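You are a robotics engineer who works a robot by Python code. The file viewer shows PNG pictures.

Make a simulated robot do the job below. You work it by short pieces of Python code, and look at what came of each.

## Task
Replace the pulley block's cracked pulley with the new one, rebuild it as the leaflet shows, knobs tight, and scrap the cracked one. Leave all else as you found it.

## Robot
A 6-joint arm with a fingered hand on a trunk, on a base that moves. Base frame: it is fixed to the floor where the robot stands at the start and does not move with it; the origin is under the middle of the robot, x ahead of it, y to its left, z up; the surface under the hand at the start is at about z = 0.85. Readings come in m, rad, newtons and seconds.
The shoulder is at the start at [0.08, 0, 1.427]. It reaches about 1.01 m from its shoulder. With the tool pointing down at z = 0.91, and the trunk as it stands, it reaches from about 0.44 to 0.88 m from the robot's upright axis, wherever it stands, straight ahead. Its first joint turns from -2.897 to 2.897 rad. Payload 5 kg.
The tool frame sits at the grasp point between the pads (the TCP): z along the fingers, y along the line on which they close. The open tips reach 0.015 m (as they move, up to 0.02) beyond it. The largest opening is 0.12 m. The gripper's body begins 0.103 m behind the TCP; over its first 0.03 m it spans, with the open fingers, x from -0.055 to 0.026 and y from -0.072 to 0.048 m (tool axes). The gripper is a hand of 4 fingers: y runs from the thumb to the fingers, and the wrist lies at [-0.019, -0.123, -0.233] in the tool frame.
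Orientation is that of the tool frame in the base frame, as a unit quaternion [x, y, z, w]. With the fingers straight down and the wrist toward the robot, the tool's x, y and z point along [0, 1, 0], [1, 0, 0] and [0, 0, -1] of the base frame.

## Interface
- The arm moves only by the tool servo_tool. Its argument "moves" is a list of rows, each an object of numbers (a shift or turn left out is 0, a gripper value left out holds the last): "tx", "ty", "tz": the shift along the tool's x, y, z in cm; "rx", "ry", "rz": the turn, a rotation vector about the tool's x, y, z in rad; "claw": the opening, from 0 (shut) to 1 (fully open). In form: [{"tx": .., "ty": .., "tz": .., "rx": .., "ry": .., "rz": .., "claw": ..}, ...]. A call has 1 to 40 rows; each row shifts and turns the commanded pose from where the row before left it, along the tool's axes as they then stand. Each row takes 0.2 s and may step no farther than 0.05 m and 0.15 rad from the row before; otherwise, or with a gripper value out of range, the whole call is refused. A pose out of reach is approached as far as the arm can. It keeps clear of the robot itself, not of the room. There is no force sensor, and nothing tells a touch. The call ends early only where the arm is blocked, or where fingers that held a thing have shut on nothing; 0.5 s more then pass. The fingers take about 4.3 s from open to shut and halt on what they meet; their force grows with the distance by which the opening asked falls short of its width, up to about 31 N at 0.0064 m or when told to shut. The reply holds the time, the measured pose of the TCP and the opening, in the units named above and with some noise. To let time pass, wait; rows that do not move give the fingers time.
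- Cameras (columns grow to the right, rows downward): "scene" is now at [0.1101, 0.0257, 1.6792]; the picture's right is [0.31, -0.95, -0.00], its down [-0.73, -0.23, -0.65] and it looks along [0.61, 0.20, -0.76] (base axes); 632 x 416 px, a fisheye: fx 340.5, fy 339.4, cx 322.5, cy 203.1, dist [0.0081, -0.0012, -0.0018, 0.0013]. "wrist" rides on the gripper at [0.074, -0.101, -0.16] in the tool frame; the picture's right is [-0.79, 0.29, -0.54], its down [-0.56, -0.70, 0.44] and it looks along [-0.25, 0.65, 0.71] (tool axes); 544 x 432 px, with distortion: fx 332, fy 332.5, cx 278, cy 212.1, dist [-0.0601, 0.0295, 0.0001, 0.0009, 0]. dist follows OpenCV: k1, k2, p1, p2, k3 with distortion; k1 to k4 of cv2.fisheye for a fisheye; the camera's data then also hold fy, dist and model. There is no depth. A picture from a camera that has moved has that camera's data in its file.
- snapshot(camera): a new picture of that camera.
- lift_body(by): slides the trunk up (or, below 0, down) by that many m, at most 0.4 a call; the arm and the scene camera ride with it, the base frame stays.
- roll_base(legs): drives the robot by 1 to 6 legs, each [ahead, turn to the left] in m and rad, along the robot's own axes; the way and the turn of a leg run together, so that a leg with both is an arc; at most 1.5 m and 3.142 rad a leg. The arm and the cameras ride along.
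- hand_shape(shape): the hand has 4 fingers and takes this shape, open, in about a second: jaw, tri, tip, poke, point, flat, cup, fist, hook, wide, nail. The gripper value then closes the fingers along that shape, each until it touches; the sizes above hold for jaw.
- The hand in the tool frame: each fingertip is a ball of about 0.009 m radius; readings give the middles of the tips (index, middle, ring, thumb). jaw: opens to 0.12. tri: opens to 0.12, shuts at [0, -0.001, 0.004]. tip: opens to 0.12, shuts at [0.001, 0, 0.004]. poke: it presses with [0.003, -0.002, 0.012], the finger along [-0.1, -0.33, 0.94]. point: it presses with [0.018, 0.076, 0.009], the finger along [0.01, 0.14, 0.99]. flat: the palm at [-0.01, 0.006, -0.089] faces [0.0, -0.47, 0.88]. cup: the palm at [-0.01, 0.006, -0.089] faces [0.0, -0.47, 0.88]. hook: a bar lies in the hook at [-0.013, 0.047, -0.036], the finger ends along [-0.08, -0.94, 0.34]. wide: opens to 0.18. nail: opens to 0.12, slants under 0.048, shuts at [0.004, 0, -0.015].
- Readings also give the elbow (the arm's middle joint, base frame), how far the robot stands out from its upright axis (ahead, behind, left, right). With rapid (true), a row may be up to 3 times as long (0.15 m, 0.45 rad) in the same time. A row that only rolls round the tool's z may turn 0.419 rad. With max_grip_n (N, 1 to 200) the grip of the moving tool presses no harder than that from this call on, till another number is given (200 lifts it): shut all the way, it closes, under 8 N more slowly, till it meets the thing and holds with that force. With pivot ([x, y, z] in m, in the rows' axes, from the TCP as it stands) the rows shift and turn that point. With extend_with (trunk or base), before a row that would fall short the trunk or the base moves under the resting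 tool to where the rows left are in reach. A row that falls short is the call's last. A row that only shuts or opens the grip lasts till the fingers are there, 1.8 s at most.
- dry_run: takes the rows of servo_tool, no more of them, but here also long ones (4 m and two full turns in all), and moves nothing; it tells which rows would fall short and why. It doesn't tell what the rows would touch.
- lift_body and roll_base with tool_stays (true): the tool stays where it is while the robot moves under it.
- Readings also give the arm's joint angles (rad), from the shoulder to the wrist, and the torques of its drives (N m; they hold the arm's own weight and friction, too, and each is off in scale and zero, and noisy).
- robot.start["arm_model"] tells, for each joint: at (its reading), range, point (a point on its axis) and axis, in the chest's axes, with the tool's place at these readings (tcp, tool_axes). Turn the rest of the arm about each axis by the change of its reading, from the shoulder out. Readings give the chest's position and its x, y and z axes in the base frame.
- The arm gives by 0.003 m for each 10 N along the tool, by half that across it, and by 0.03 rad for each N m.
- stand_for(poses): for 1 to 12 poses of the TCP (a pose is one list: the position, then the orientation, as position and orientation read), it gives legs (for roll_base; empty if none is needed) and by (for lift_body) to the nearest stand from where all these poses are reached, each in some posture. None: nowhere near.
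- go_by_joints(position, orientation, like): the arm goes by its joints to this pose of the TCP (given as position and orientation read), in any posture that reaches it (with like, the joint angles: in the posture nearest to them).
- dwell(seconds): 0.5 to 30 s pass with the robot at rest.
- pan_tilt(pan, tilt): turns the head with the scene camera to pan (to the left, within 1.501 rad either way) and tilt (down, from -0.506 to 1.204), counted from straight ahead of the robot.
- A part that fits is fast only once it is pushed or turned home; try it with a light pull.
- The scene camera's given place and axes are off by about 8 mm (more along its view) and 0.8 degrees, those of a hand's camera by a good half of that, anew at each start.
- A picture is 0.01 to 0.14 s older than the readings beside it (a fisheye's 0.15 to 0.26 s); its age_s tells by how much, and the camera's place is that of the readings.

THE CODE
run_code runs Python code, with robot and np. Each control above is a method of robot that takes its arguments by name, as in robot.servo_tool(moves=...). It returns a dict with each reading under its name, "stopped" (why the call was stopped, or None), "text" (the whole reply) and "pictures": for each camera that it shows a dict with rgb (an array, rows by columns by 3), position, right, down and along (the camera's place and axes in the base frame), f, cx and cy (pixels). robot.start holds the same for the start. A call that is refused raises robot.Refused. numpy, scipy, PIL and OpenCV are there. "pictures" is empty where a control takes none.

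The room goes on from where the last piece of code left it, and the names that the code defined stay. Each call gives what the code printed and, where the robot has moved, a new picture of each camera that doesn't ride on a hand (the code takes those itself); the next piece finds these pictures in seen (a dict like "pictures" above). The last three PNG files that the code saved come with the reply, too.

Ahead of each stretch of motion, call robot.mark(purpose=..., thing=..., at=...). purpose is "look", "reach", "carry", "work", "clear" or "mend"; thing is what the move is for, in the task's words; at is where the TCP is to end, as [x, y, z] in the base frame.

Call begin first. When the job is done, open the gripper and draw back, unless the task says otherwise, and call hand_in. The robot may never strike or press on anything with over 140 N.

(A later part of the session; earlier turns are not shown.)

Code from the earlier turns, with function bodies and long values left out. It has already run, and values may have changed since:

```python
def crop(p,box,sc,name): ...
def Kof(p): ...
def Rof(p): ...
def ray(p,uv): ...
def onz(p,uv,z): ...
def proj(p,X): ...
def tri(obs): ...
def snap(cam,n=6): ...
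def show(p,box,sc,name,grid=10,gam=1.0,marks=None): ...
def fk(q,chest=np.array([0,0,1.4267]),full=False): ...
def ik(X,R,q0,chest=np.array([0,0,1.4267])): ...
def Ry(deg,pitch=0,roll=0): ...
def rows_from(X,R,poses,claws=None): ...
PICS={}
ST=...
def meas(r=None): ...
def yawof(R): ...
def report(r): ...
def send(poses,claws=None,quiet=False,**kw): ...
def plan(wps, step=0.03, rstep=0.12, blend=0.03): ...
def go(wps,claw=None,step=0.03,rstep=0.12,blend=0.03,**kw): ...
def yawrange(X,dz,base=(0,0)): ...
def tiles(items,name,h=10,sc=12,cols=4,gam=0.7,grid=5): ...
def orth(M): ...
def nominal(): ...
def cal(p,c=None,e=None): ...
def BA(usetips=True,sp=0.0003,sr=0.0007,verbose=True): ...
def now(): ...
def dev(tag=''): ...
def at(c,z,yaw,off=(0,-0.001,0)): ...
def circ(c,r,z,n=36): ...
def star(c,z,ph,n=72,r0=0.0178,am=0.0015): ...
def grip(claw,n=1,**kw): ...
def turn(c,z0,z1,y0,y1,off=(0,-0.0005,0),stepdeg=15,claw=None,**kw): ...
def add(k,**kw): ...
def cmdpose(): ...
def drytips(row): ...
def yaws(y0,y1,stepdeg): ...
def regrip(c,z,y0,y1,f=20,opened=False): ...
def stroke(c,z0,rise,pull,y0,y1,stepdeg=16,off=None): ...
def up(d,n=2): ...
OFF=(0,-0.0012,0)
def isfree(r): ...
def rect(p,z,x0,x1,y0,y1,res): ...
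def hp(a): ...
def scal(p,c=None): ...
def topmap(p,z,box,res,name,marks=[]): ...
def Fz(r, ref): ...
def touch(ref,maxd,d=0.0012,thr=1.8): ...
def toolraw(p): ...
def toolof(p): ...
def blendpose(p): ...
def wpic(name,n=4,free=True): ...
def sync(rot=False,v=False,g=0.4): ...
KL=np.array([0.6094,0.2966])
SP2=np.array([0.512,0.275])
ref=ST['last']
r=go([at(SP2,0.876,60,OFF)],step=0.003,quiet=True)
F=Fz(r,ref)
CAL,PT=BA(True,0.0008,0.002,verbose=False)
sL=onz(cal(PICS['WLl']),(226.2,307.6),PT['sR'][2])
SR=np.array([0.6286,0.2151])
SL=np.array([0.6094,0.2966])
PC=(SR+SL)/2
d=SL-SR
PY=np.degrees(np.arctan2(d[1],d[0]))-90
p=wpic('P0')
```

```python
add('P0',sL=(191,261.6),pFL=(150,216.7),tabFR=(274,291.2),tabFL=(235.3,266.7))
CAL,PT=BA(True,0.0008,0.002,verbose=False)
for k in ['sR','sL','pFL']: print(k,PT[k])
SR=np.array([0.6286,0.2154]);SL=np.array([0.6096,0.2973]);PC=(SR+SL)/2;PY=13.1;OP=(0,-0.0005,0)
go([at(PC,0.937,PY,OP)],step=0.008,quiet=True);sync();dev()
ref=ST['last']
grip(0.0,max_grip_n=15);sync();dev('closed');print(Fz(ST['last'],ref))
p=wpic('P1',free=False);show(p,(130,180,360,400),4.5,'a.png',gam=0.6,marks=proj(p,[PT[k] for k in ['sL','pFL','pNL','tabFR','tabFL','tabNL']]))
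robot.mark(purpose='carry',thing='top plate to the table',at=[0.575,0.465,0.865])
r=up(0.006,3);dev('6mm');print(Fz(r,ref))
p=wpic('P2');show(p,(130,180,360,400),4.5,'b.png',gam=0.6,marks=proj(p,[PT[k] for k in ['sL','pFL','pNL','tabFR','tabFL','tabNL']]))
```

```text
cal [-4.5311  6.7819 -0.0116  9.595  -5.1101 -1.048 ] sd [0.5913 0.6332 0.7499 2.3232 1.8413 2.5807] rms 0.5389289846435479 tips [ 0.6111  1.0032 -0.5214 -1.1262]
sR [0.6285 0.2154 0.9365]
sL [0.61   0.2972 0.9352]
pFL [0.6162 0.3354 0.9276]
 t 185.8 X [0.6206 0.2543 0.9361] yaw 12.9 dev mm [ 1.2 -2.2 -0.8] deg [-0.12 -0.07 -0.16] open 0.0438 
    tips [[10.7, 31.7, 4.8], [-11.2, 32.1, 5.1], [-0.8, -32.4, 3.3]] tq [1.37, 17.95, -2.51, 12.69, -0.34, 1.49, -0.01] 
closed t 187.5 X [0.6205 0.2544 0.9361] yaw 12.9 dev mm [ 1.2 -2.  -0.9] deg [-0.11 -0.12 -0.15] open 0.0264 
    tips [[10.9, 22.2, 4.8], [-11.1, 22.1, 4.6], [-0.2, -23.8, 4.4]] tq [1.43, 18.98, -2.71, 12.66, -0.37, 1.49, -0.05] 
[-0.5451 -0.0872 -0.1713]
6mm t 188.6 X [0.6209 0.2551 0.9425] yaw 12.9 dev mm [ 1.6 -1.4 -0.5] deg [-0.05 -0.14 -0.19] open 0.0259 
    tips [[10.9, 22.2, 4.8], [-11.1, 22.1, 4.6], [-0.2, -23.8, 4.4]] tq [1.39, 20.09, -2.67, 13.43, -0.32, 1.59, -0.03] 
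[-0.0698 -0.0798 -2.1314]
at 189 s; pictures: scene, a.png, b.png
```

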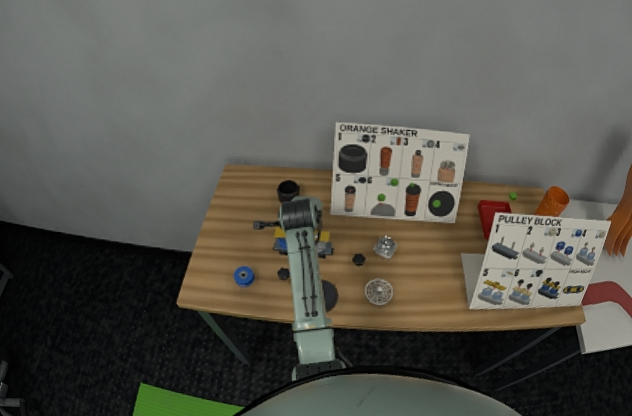

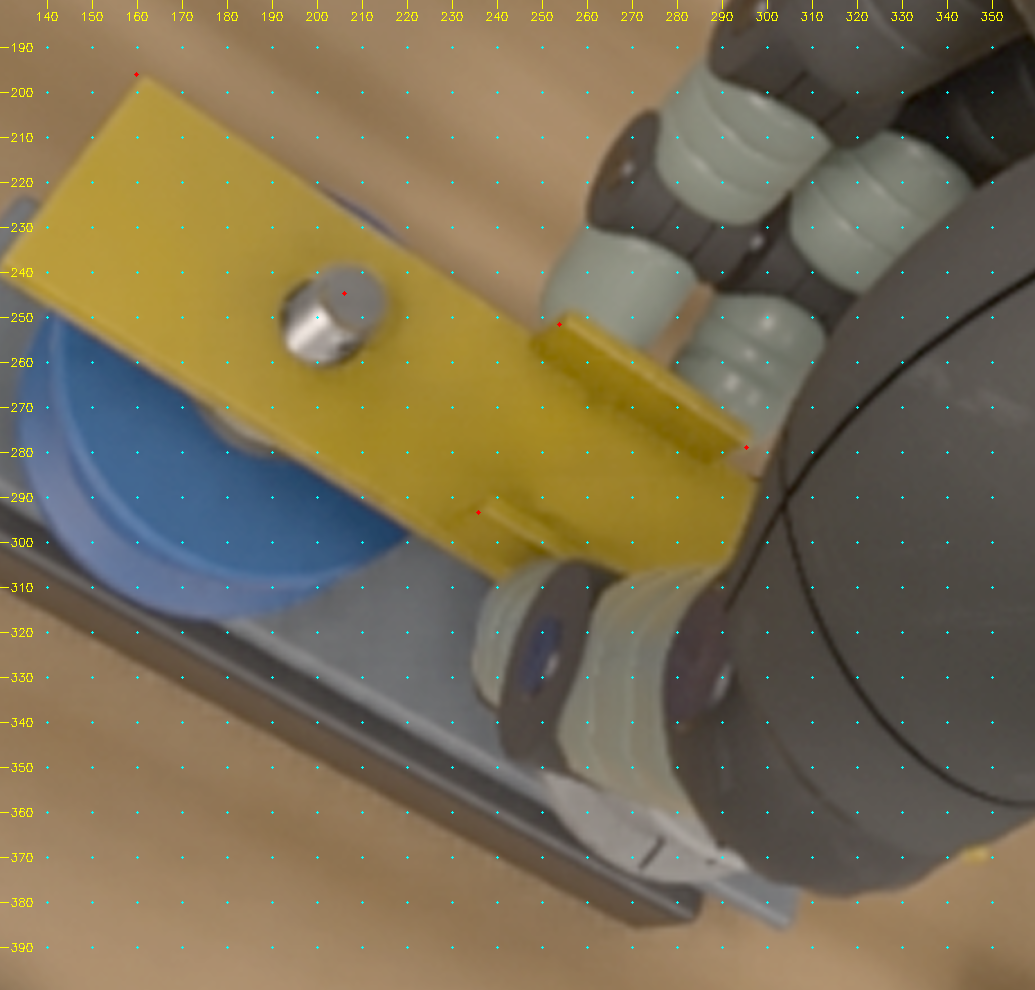

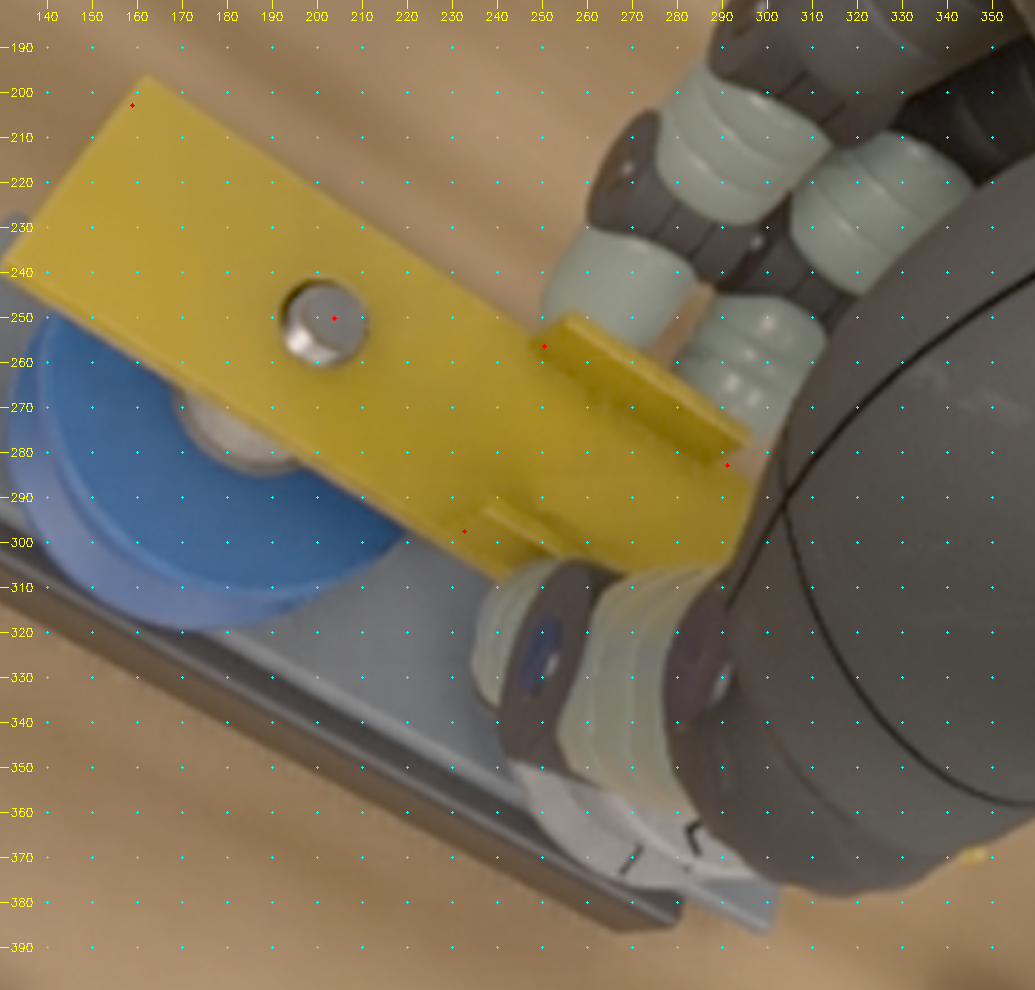

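```python
r=up(0.010,3);dev('16mm')
p=wpic('P3');show(p,(130,180,360,400),4.5,'a.png',gam=0.6,marks=proj(p,[PT[k] for k in ['sL']]))
PS=np.array([0.578,0.462])
go([at(PC,0.985,PY,OP),at(PS,0.985,PY,OP),at(PS,0.871,PY,OP)],step=0.022,quiet=True);sync();dev()
p=wpic('P4');show(p,(0,0,544,432),2,'b.png',grid=50,gam=0.7)
ref=ST['last'];r=go([at(PS,0.8645,PY,OP)],step=0.003,quiet=True);sync();F=Fz(r,ref);print(F)
if F[2]<1.8: touch(ref,0.0036)
dev();ZP=ST['X'][2]
p=wpic('P5');show(p,(130,180,360,400),4.5,'c.png',gam=0.6)
```

```text
16mm t 189.5 X [0.6214 0.2564 0.9538] yaw 12.9 dev mm [ 2.  -0.   0.8] deg [-0.01 -0.14 -0.2 ] open 0.0259 
    tips [[10.9, 22.2, 4.8], [-11.1, 22.1, 4.6], [-0.2, -23.8, 4.4]] tq [1.27, 20.01, -2.58, 12.88, -0.34, 1.46, -0.05] 
 t 193.6 X [0.5789 0.4612 0.8718] yaw 12.7 dev mm [ 0.1 -1.   0.8] deg [-0.12  0.   -0.36] open 0.0261 
    tips [[10.9, 22.2, 4.8], [-11.1, 22.1, 4.6], [0.2, -24.7, 3.1]] tq [1.36, 25.01, -2.53, 12.89, -1.02, 1.41, 0.05] 
[-0.2456 -0.2549  2.2798]
 t 194.4 X [0.5802 0.4622 0.8652] yaw 12.9 dev mm [1.4 0.1 1. ] deg [-0.06 -0.15 -0.22] open 0.0261 
    tips [[10.9, 22.2, 4.8], [-11.1, 22.1, 4.6], [0.2, -24.7, 3.1]] tq [1.52, 23.87, -2.47, 11.91, -0.84, 1.25, -0.01]
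at 194 s; pictures: scene, a.png, b.png, c.png
```

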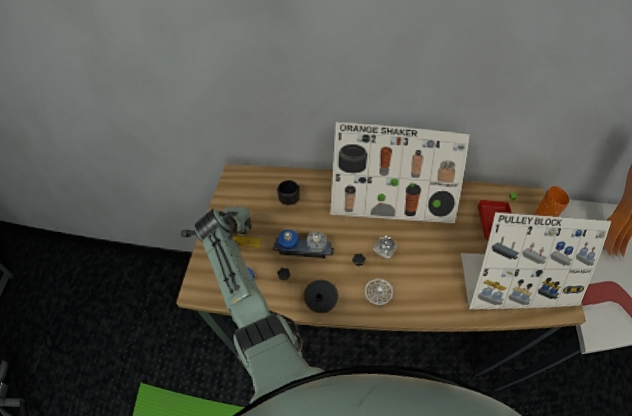

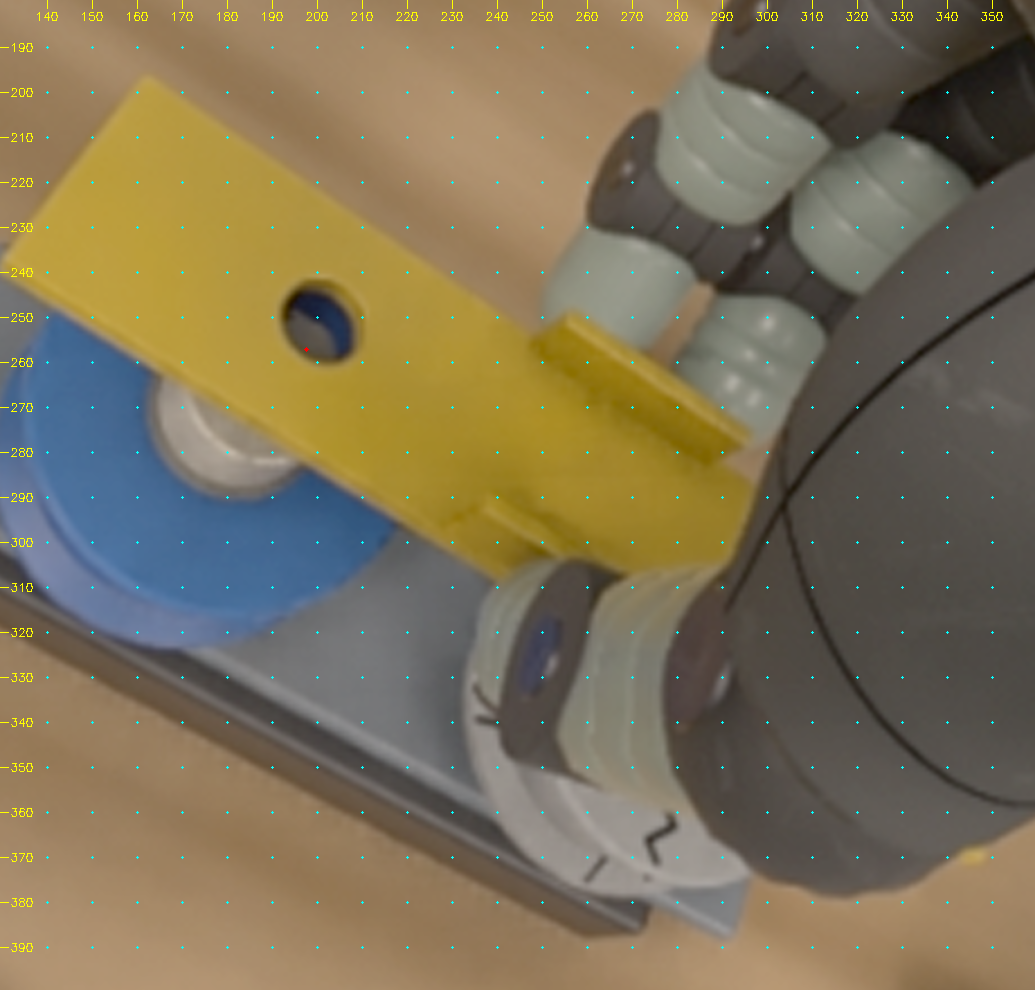

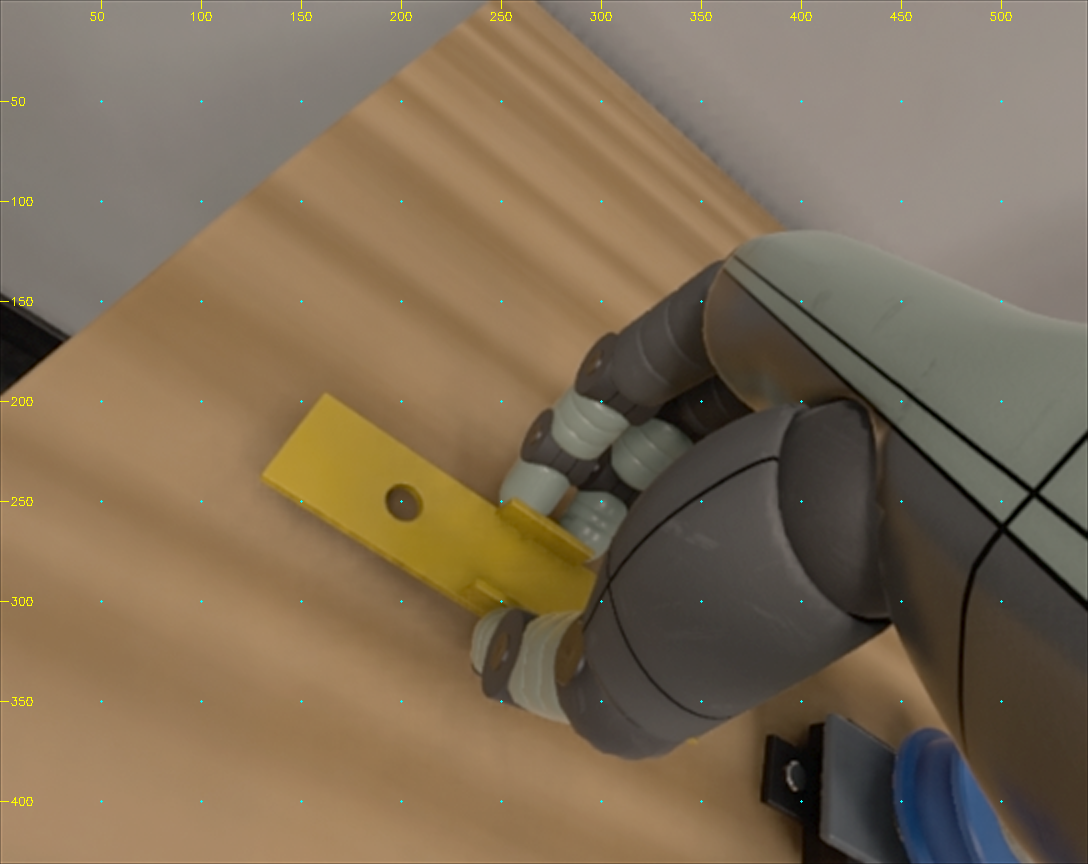

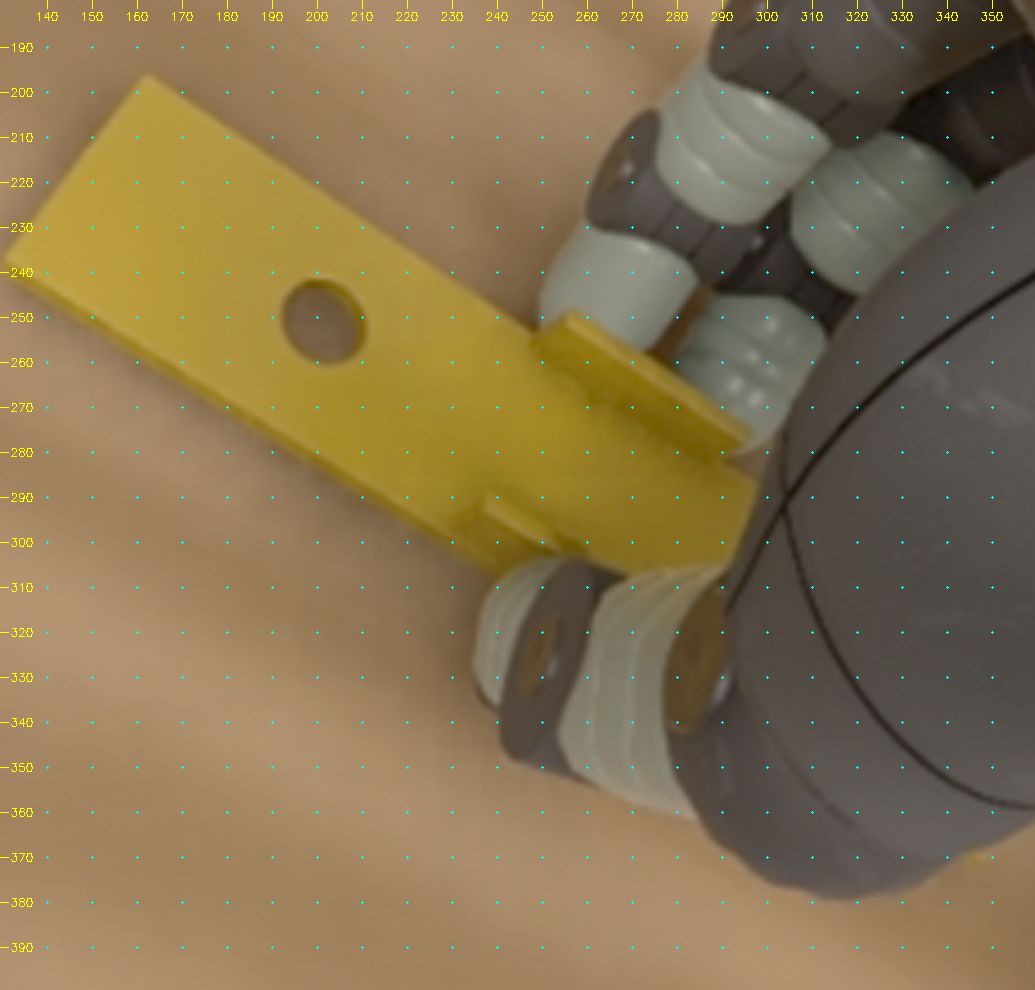

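```python
robot.mark(purpose='clear',thing='top plate',at=[*PS,0.95])
grip(0.38);sync();p=wpic('P6');show(p,(130,180,360,400),4.5,'c.png',gam=0.6)
robot.mark(purpose='reach',thing='upper spacer on the cracked pulley',at=[*SR,0.926])
go([at(PS,0.985,PY,OP),at(SR,0.985,PY,OP),at(SR,0.96,PY,OP)],step=0.03,quiet=True);sync(True);dev()
p=wpic('S0');show(p,(170,230,330,370),6.5,'a.png',gam=0.6,marks=proj(p,np.r_[circ(SR,0.01,0.923,24),circ(SR,0.03,0.9114),[[*SR,0.9365]]]))
show(p,(0,0,544,432),2,'b.png',grid=50,gam=0.7)
```

```text
STOPPED clock: 196.8
position: [0.5788, 0.4603, 0.879]
orientation: [0.623, 0.782, 0.0, 0.0]
opening: 0.0449
shape: tri
fingertips: [[0.0112, 0.0324, 0.0056], [-0.0107, 0.0321, 0.0046], [-0.0326, -0.0078, -0.0654], [0.0007, -0.0363, 0.0035]]
joint angles: [-0.824, 0.489, 0.0, 1.066, -0.407, -1.037, 0.714]
joint torques: [1.19, 24.63, -2.73, 12.2, -0.78, 1.18, -0.04]
elbow: [0.2311, 0.1655, 1.1536]
joints allow a turn about the tool's z of: [0.698, -1.396]
trunk travel left (down, up): [-0.776, 0.064]
robot x, y, heading: [-0.0006, 0.0014, -0.001]
stands out: [0.658, 0.296, 0.524, 0.338]
chest position: [0.0005, -0.0003, 1.4964]
chest axes: [[1.0, 0.0, 0.0003], [0.0, 1.0, 0.0002], [-0.0003, -0.0002, 1.0]]
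head pan, tilt: [0.312, 0.869]
stopped in row 2: the held thing left the tool; the commanded pose is now the measured one
  sync [-49.6 245.  -82.2] [-0.01 -0.04 -0.1 ]
 t 196.8 X [0.5802 0.459  0.8779] yaw 12.8 dev mm [ 0.7 -1.5  0.1] deg [-0.15 -0.1  -0.16] open 0.0449 
    tips [[11.2, 32.4, 5.6], [-10.7, 32.1, 4.6], [0.7, -36.3, 3.5]] tq [1.19, 24.63, -2.73, 12.2, -0.78, 1.18, -0.04] stopped in row 2: the held thing left the tool; the commanded pose is now the measured one
at 197 s; pictures: scene, c.png, a.png, b.png
```

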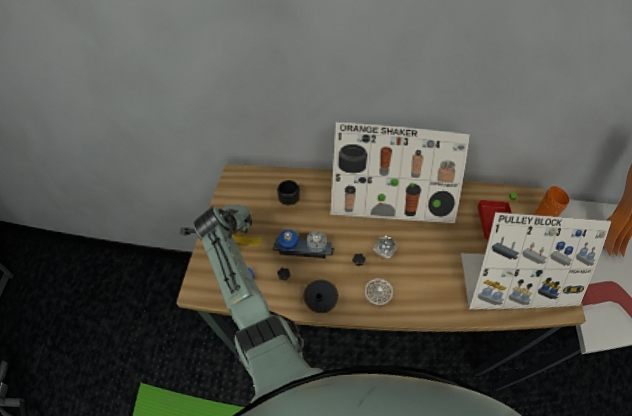

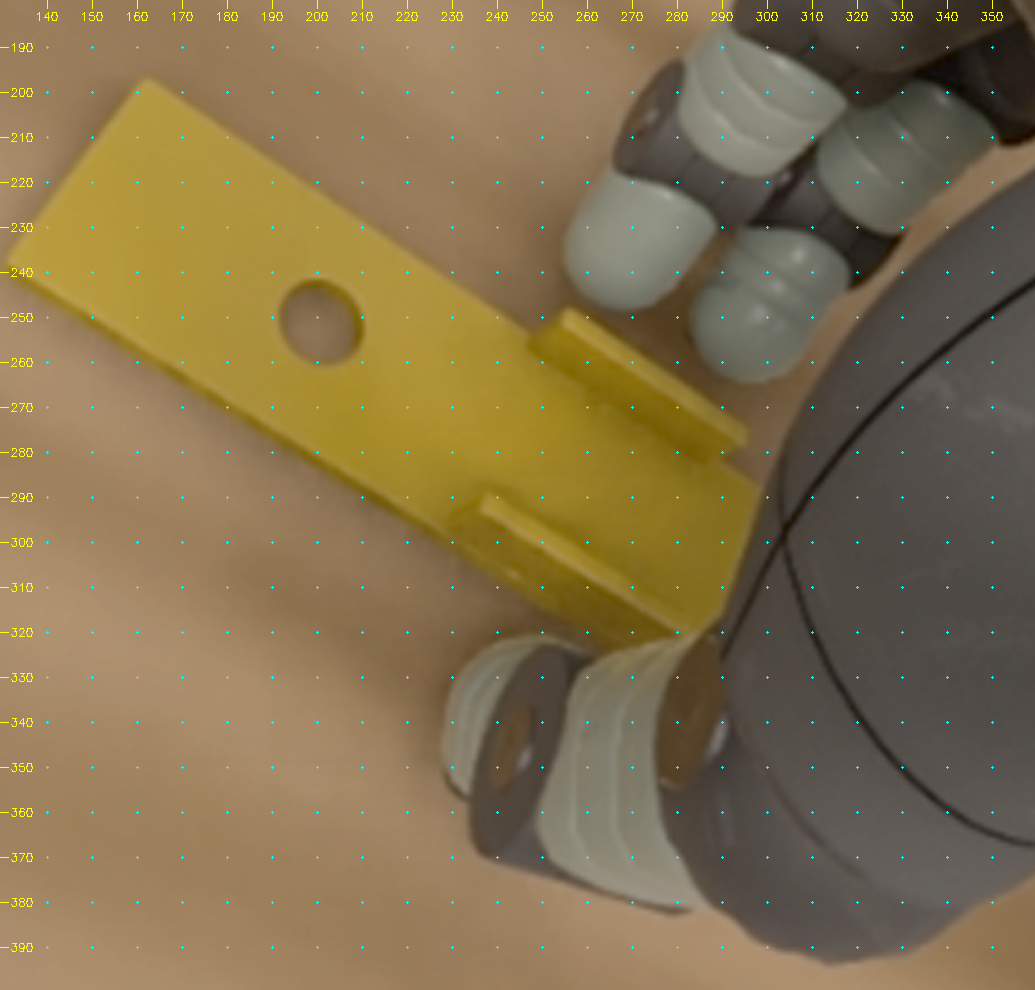

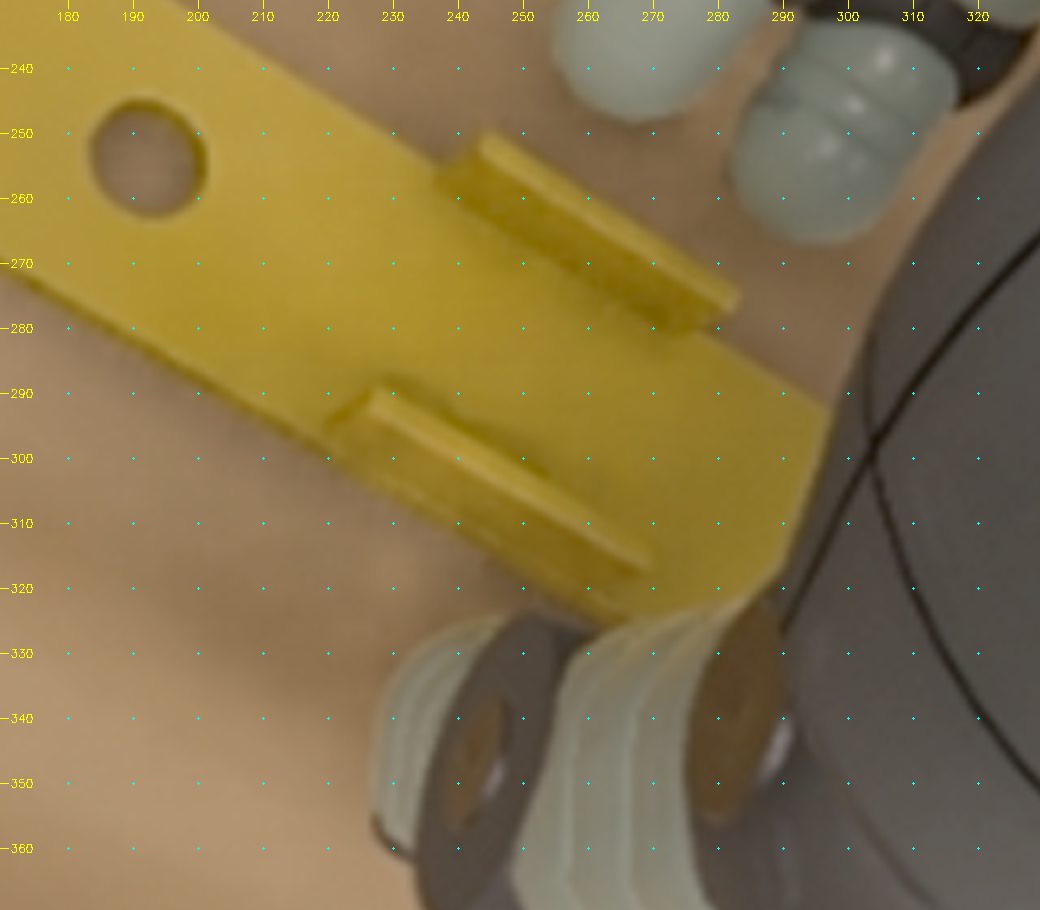

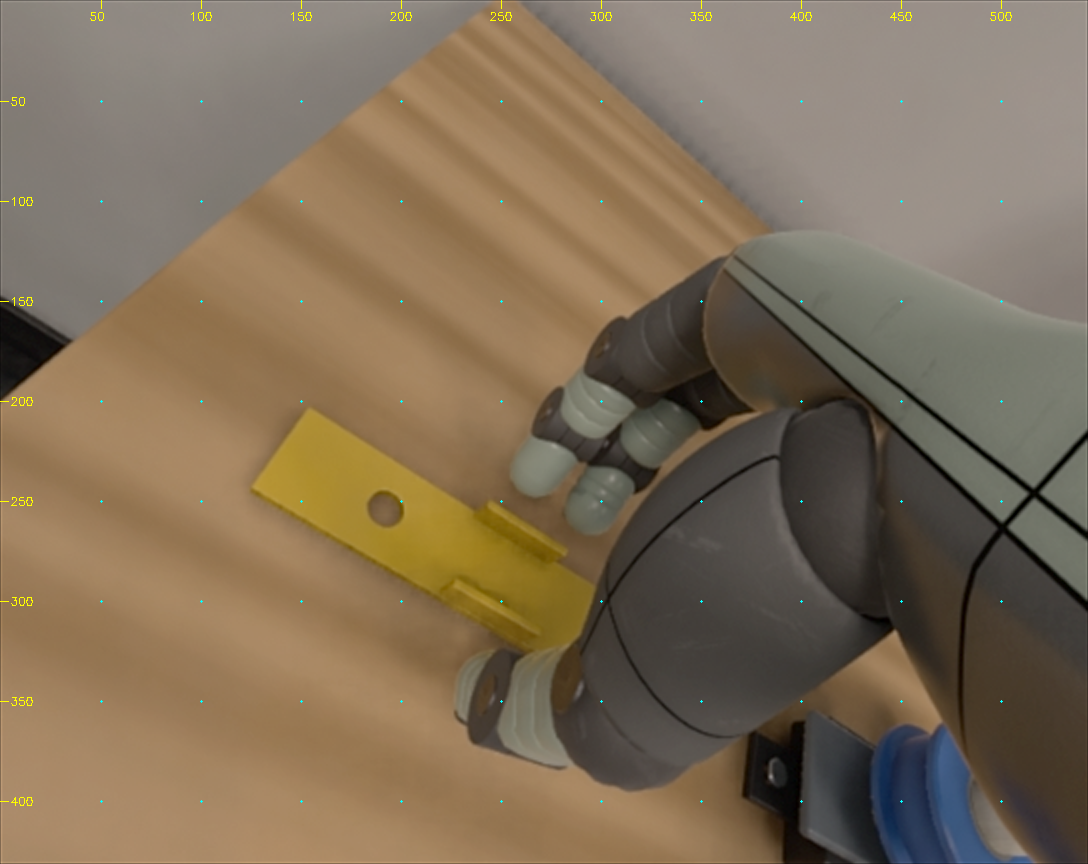

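```python
PICS['P7']=PICS.pop('S0')
go([at(PS,0.985,PY,OP),at(SR,0.985,PY,OP),at(SR,0.96,PY,OP)],step=0.03,quiet=True);sync(True);dev()
p=wpic('S0');show(p,(170,230,330,370),6.5,'a.png',gam=0.6,marks=proj(p,np.r_[circ(SR,0.01,0.923,24),circ(SR,0.03,0.9114),[[*SR,0.9365]]]))
show(p,(0,0,544,432),2,'b.png',grid=50,gam=0.7)
```

```text
sync [-1.4 -0.1  1. ] [-0.03 -0.01 -0.05]
 t 200.1 X [0.6277 0.2148 0.9598] yaw 12.9 dev mm [-0.8 -0.7 -0.6] deg [-0.13 -0.09 -0.17] open 0.0448 
    tips [[10.8, 31.8, 5.6], [-10.7, 32.1, 4.6], [-0.3, -32.7, 4.2]] tq [1.21, 17.67, -2.53, 12.65, -0.31, 1.38, 0.01]
at 200 s; pictures: scene, a.png, b.png
```

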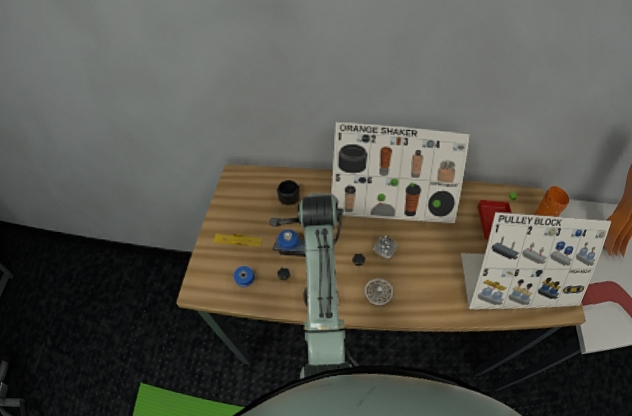

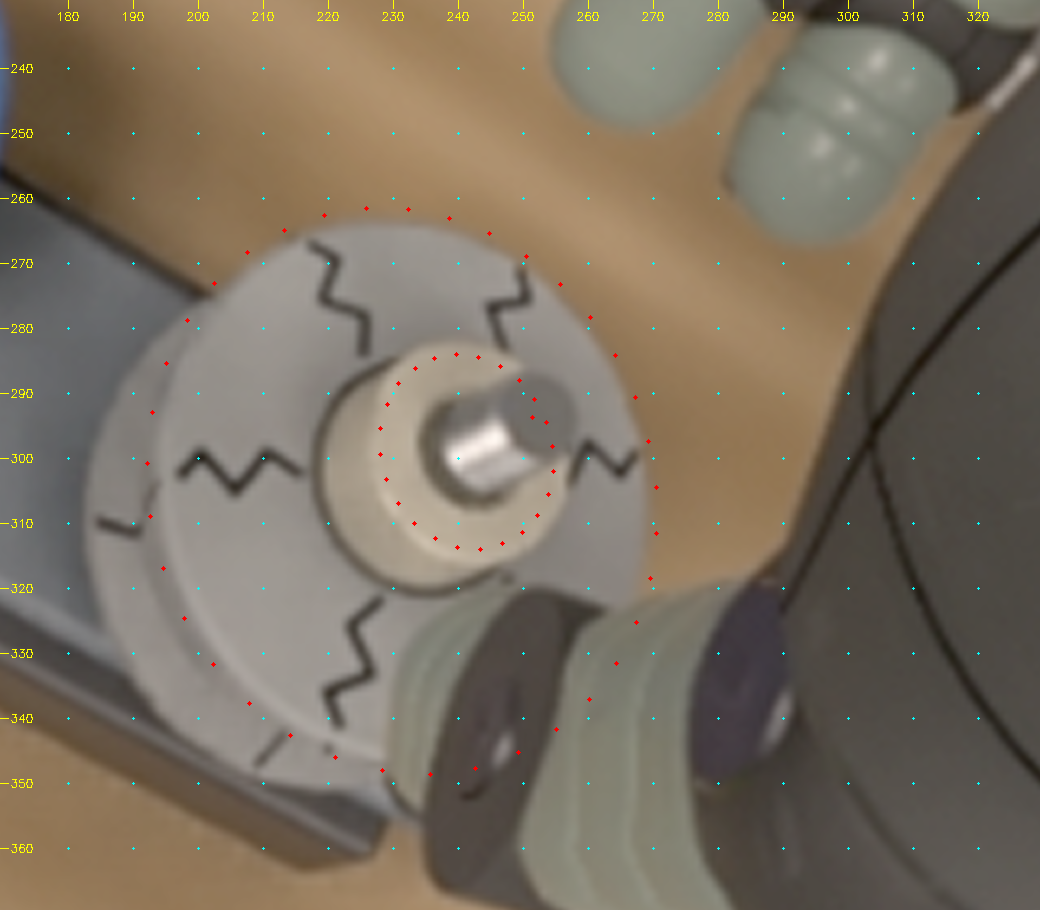

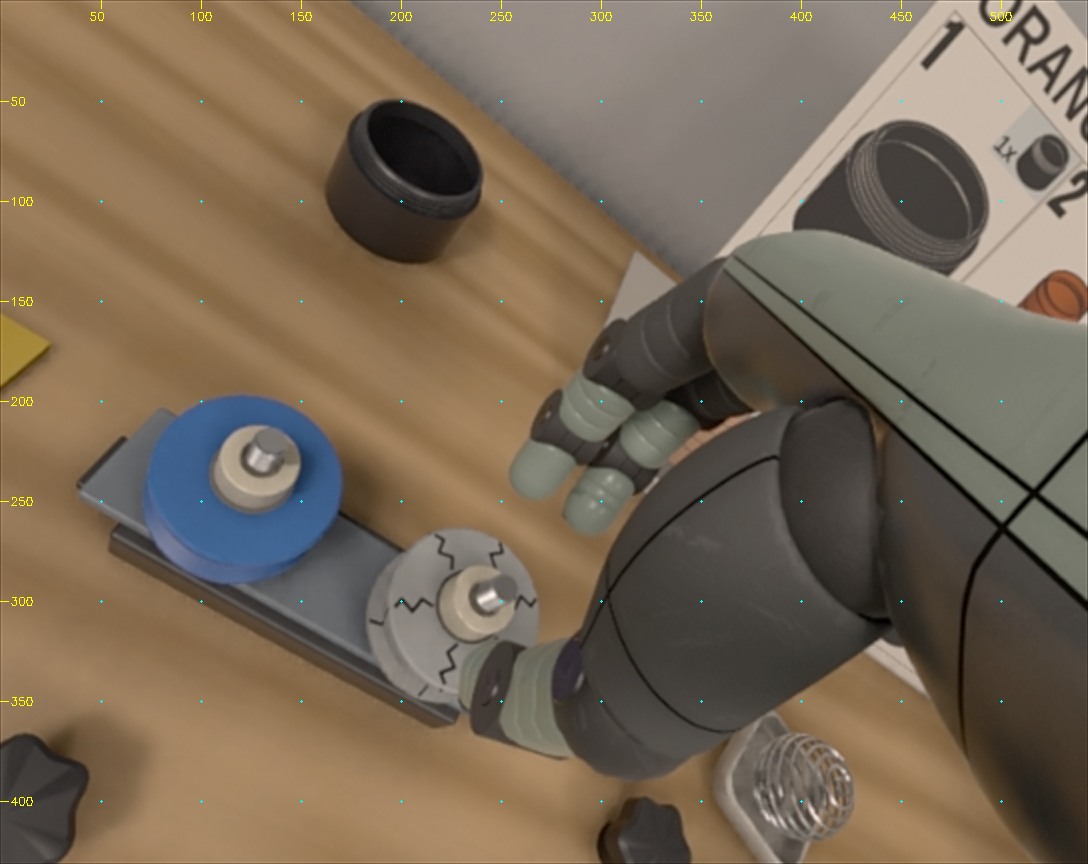

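```python
OS=(0,0.001,0)
r=go([at(SR,0.931,PY,OS)],claw=0.3,step=0.01,quiet=True);sync();ref=r
r=go([at(SR,0.9265,PY,OS)],step=0.003,quiet=True);sync();dev();print(Fz(r,ref))
p=wpic('S1');show(p,(210,230,330,350),8,'a.png',gam=0.6,marks=proj(p,np.r_[circ(SR,0.0115,0.923,24),[[*SR,0.9365]]]))
r=grip(0.0,max_grip_n=8);sync();dev('closed');print(Fz(r,ref))
p=wpic('S2');show(p,(210,230,330,350),8,'b.png',gam=0.6,marks=proj(p,np.r_[circ(SR,0.0115,0.923,24),[[*SR,0.9365]]]))
robot.mark(purpose='carry',thing='upper spacer to the table',at=[0.715,0.125,0.865])
r=up(0.007,3);dev('7mm');print(Fz(r,ref))
p=wpic('S3');show(p,(210,230,330,350),8,'c.png',gam=0.6,marks=proj(p,np.r_[circ(SR,0.0115,0.930,24),[[*SR,0.9365]]]))
```

```text
t 202.0 X [0.6277 0.2131 0.9256] yaw 12.9 dev mm [ 0.3 -2.  -1.1] deg [-0.13 -0.12 -0.21] open 0.0353 
    tips [[11.1, 27.5, 5.0], [-10.6, 26.5, 5.2], [0.1, -27.7, 3.8]] tq [1.41, 17.09, -2.68, 12.79, -0.27, 1.35, -0.03] 
[ 1.6841  0.7583 -0.9054]
closed t 203.7 X [0.627 0.214 0.926] yaw 13.0 dev mm [-0.3 -1.1 -0.7] deg [-0.06 -0.04 -0.15] open 0.0187 
    tips [[11.1, 20.4, 4.0], [-10.7, 15.7, 4.7], [1.0, -15.9, 3.1]] tq [0.96, 17.84, -2.58, 12.19, -0.11, 1.71, 0.04] 
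[-0.9958 -1.0134  1.413 ]
7mm t 204.8 X [0.6277 0.2139 0.9333] yaw 12.8 dev mm [ 0.6 -1.4 -0.6] deg [-0.04 -0.12 -0.26] open 0.0163 
    tips [[10.6, 20.8, 3.8], [-13.0, 15.7, 4.8], [-0.1, -16.7, 4.1]] tq [1.4, 18.33, -2.59, 12.4, -0.22, 1.34, -0.05] 
[ 0.4643  0.1829 -0.1318]
at 205 s; pictures: scene, a.png, b.png, c.png
```

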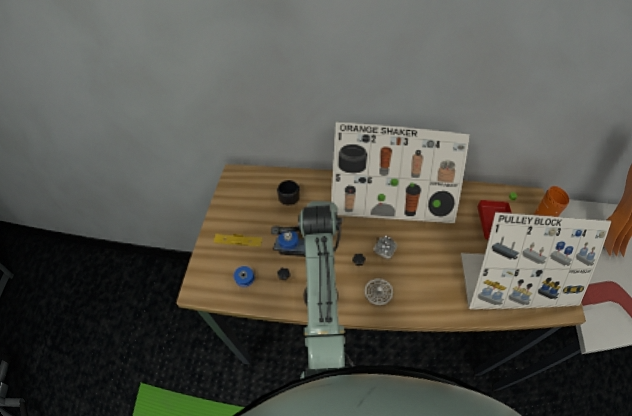

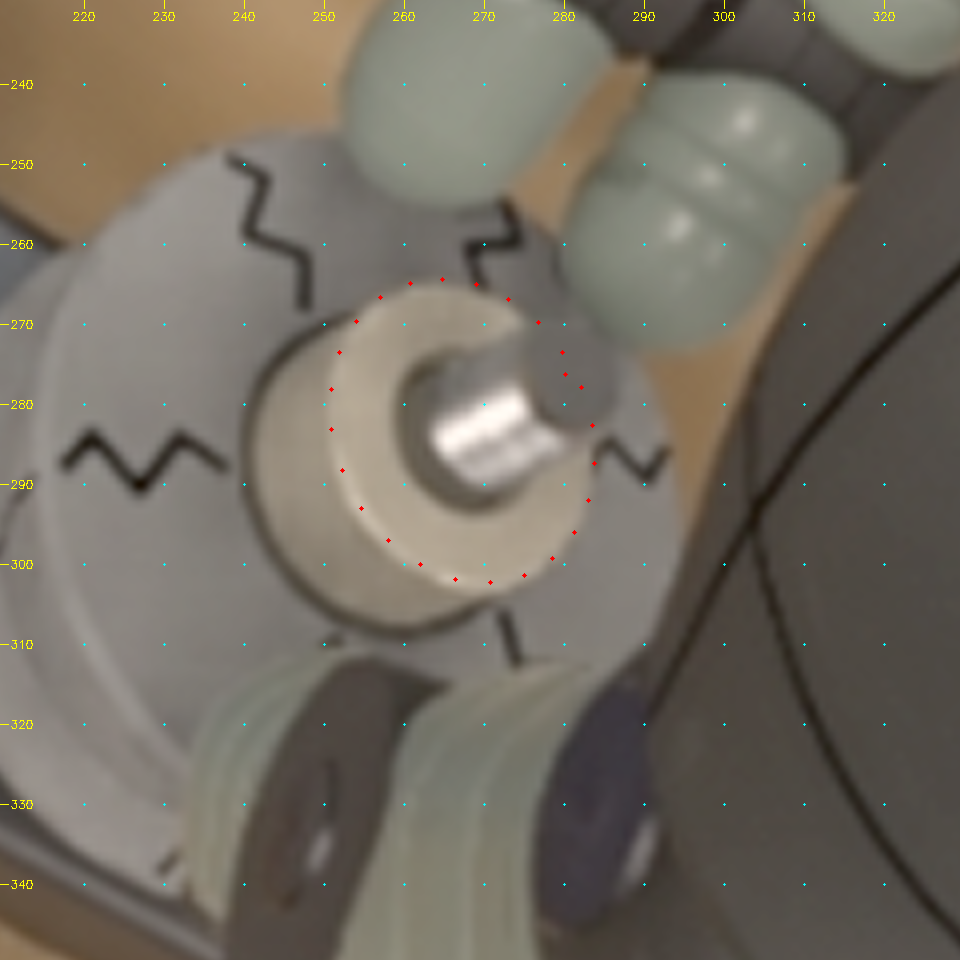

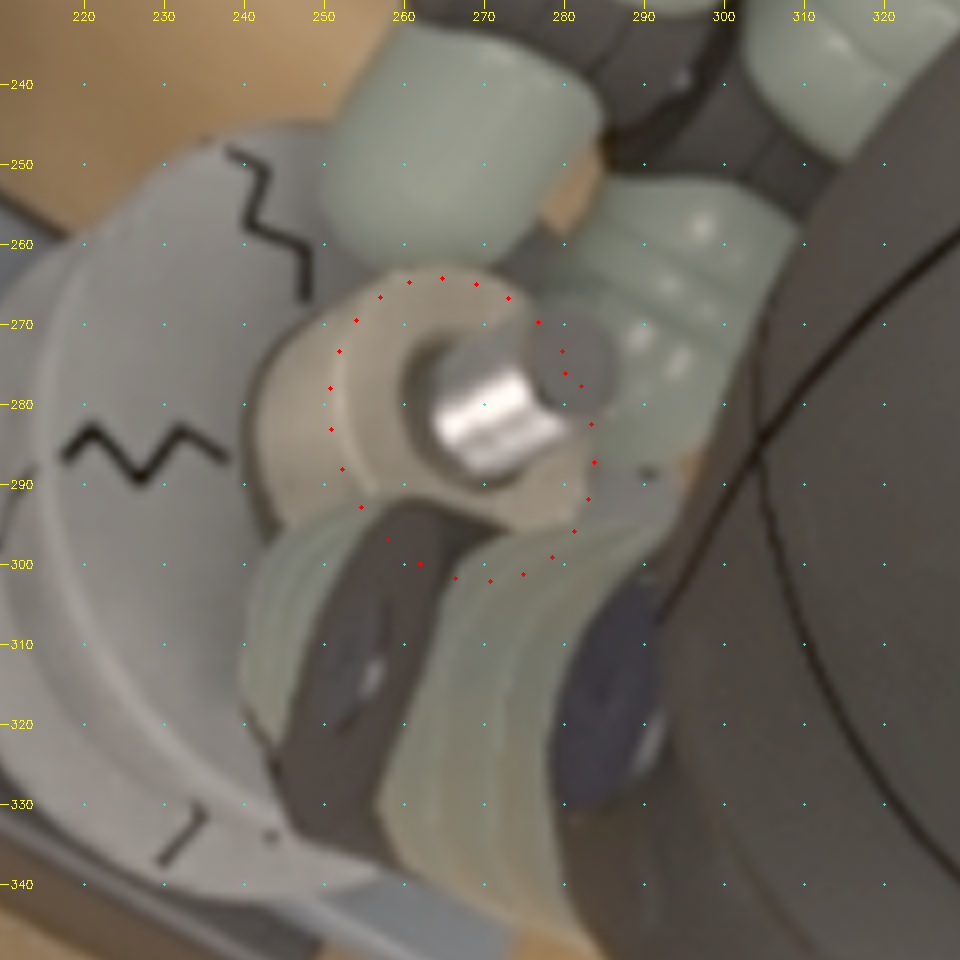

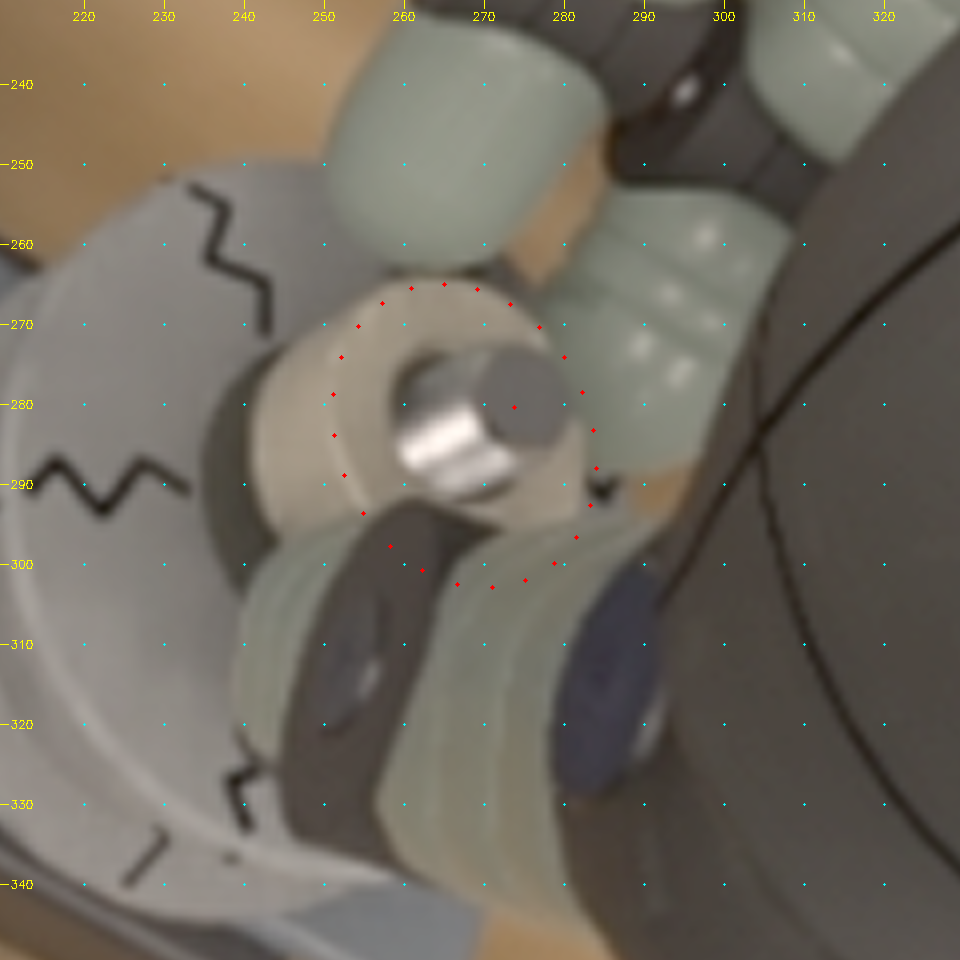

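```python
r=grip(0.0,max_grip_n=14);sync();dev('closed');print(Fz(r,ref))
p=wpic('S4');show(p,(210,230,330,350),8,'b.png',gam=0.6,marks=proj(p,np.r_[circ(SR,0.0115,0.930,24),[[*SR,0.9365]]]))
```

```text
closed t 205.5 X [0.6274 0.2136 0.933 ] yaw 12.8 dev mm [ 0.4 -1.8 -0.8] deg [-0.07 -0.07 -0.27] open 0.0169 
    tips [[9.9, 19.0, 3.2], [-11.1, 15.4, 5.1], [1.4, -15.8, 2.5]] tq [1.24, 18.06, -2.6, 12.77, -0.11, 1.64, -0.01] 
[ 0.1709 -0.3552 -0.329 ]
at 206 s; pictures: scene, b.png
```

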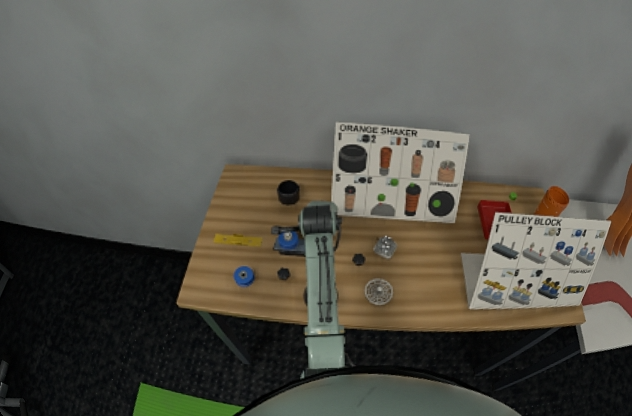

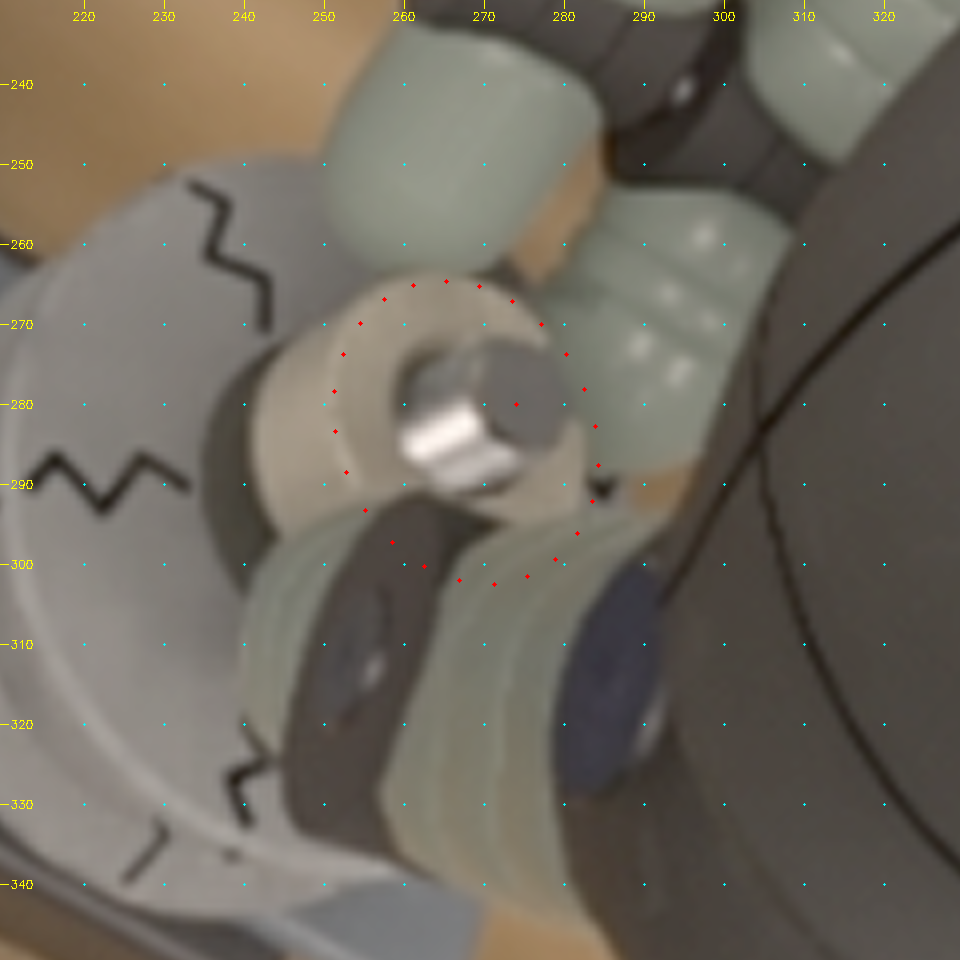

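```python
r=up(0.022,5);dev('off');print(Fz(r,ref))
p=wpic('S5');show(p,(210,230,330,350),8,'a.png',gam=0.6,marks=proj(p,np.r_[circ(SR,0.0115,0.952,24),[[*SR,0.9365]]]))
SP3=np.array([0.712,0.122])
if not r['stopped']:
    r=go([at(SR,0.975,PY,OS),at(SP3,0.965,PY,OS),at(SP3,0.872,PY,OS)],step=0.02,blend=0.02,quiet=True);sync();dev()
    p=wpic('S6');show(p,(0,0,544,432),2,'b.png',grid=50,gam=0.7)
```

```text
off t 206.9 X [0.6281 0.2153 0.9547] yaw 12.7 dev mm [ 1.  -0.2 -1. ] deg [-0.09 -0.13 -0.39] open 0.0166 
    tips [[9.9, 19.0, 3.2], [-11.1, 15.4, 5.1], [1.4, -15.8, 2.5]] tq [1.63, 18.72, -2.41, 11.85, -0.2, 1.31, -0.09] 
[-0.5396 -0.0959  1.0759]
 t 210.0 X [0.7101 0.121  0.871 ] yaw 12.9 dev mm [-1.  -0.7 -1. ] deg [-0.13 -0.08 -0.24] open 0.0154 
    tips [[10.5, 18.2, 3.6], [-11.1, 15.4, 5.1], [1.3, -15.2, 3.7]] tq [1.65, 20.55, -2.49, 12.48, 0.06, 1.31, 0.0]
at 210 s; pictures: scene, a.png, b.png
```

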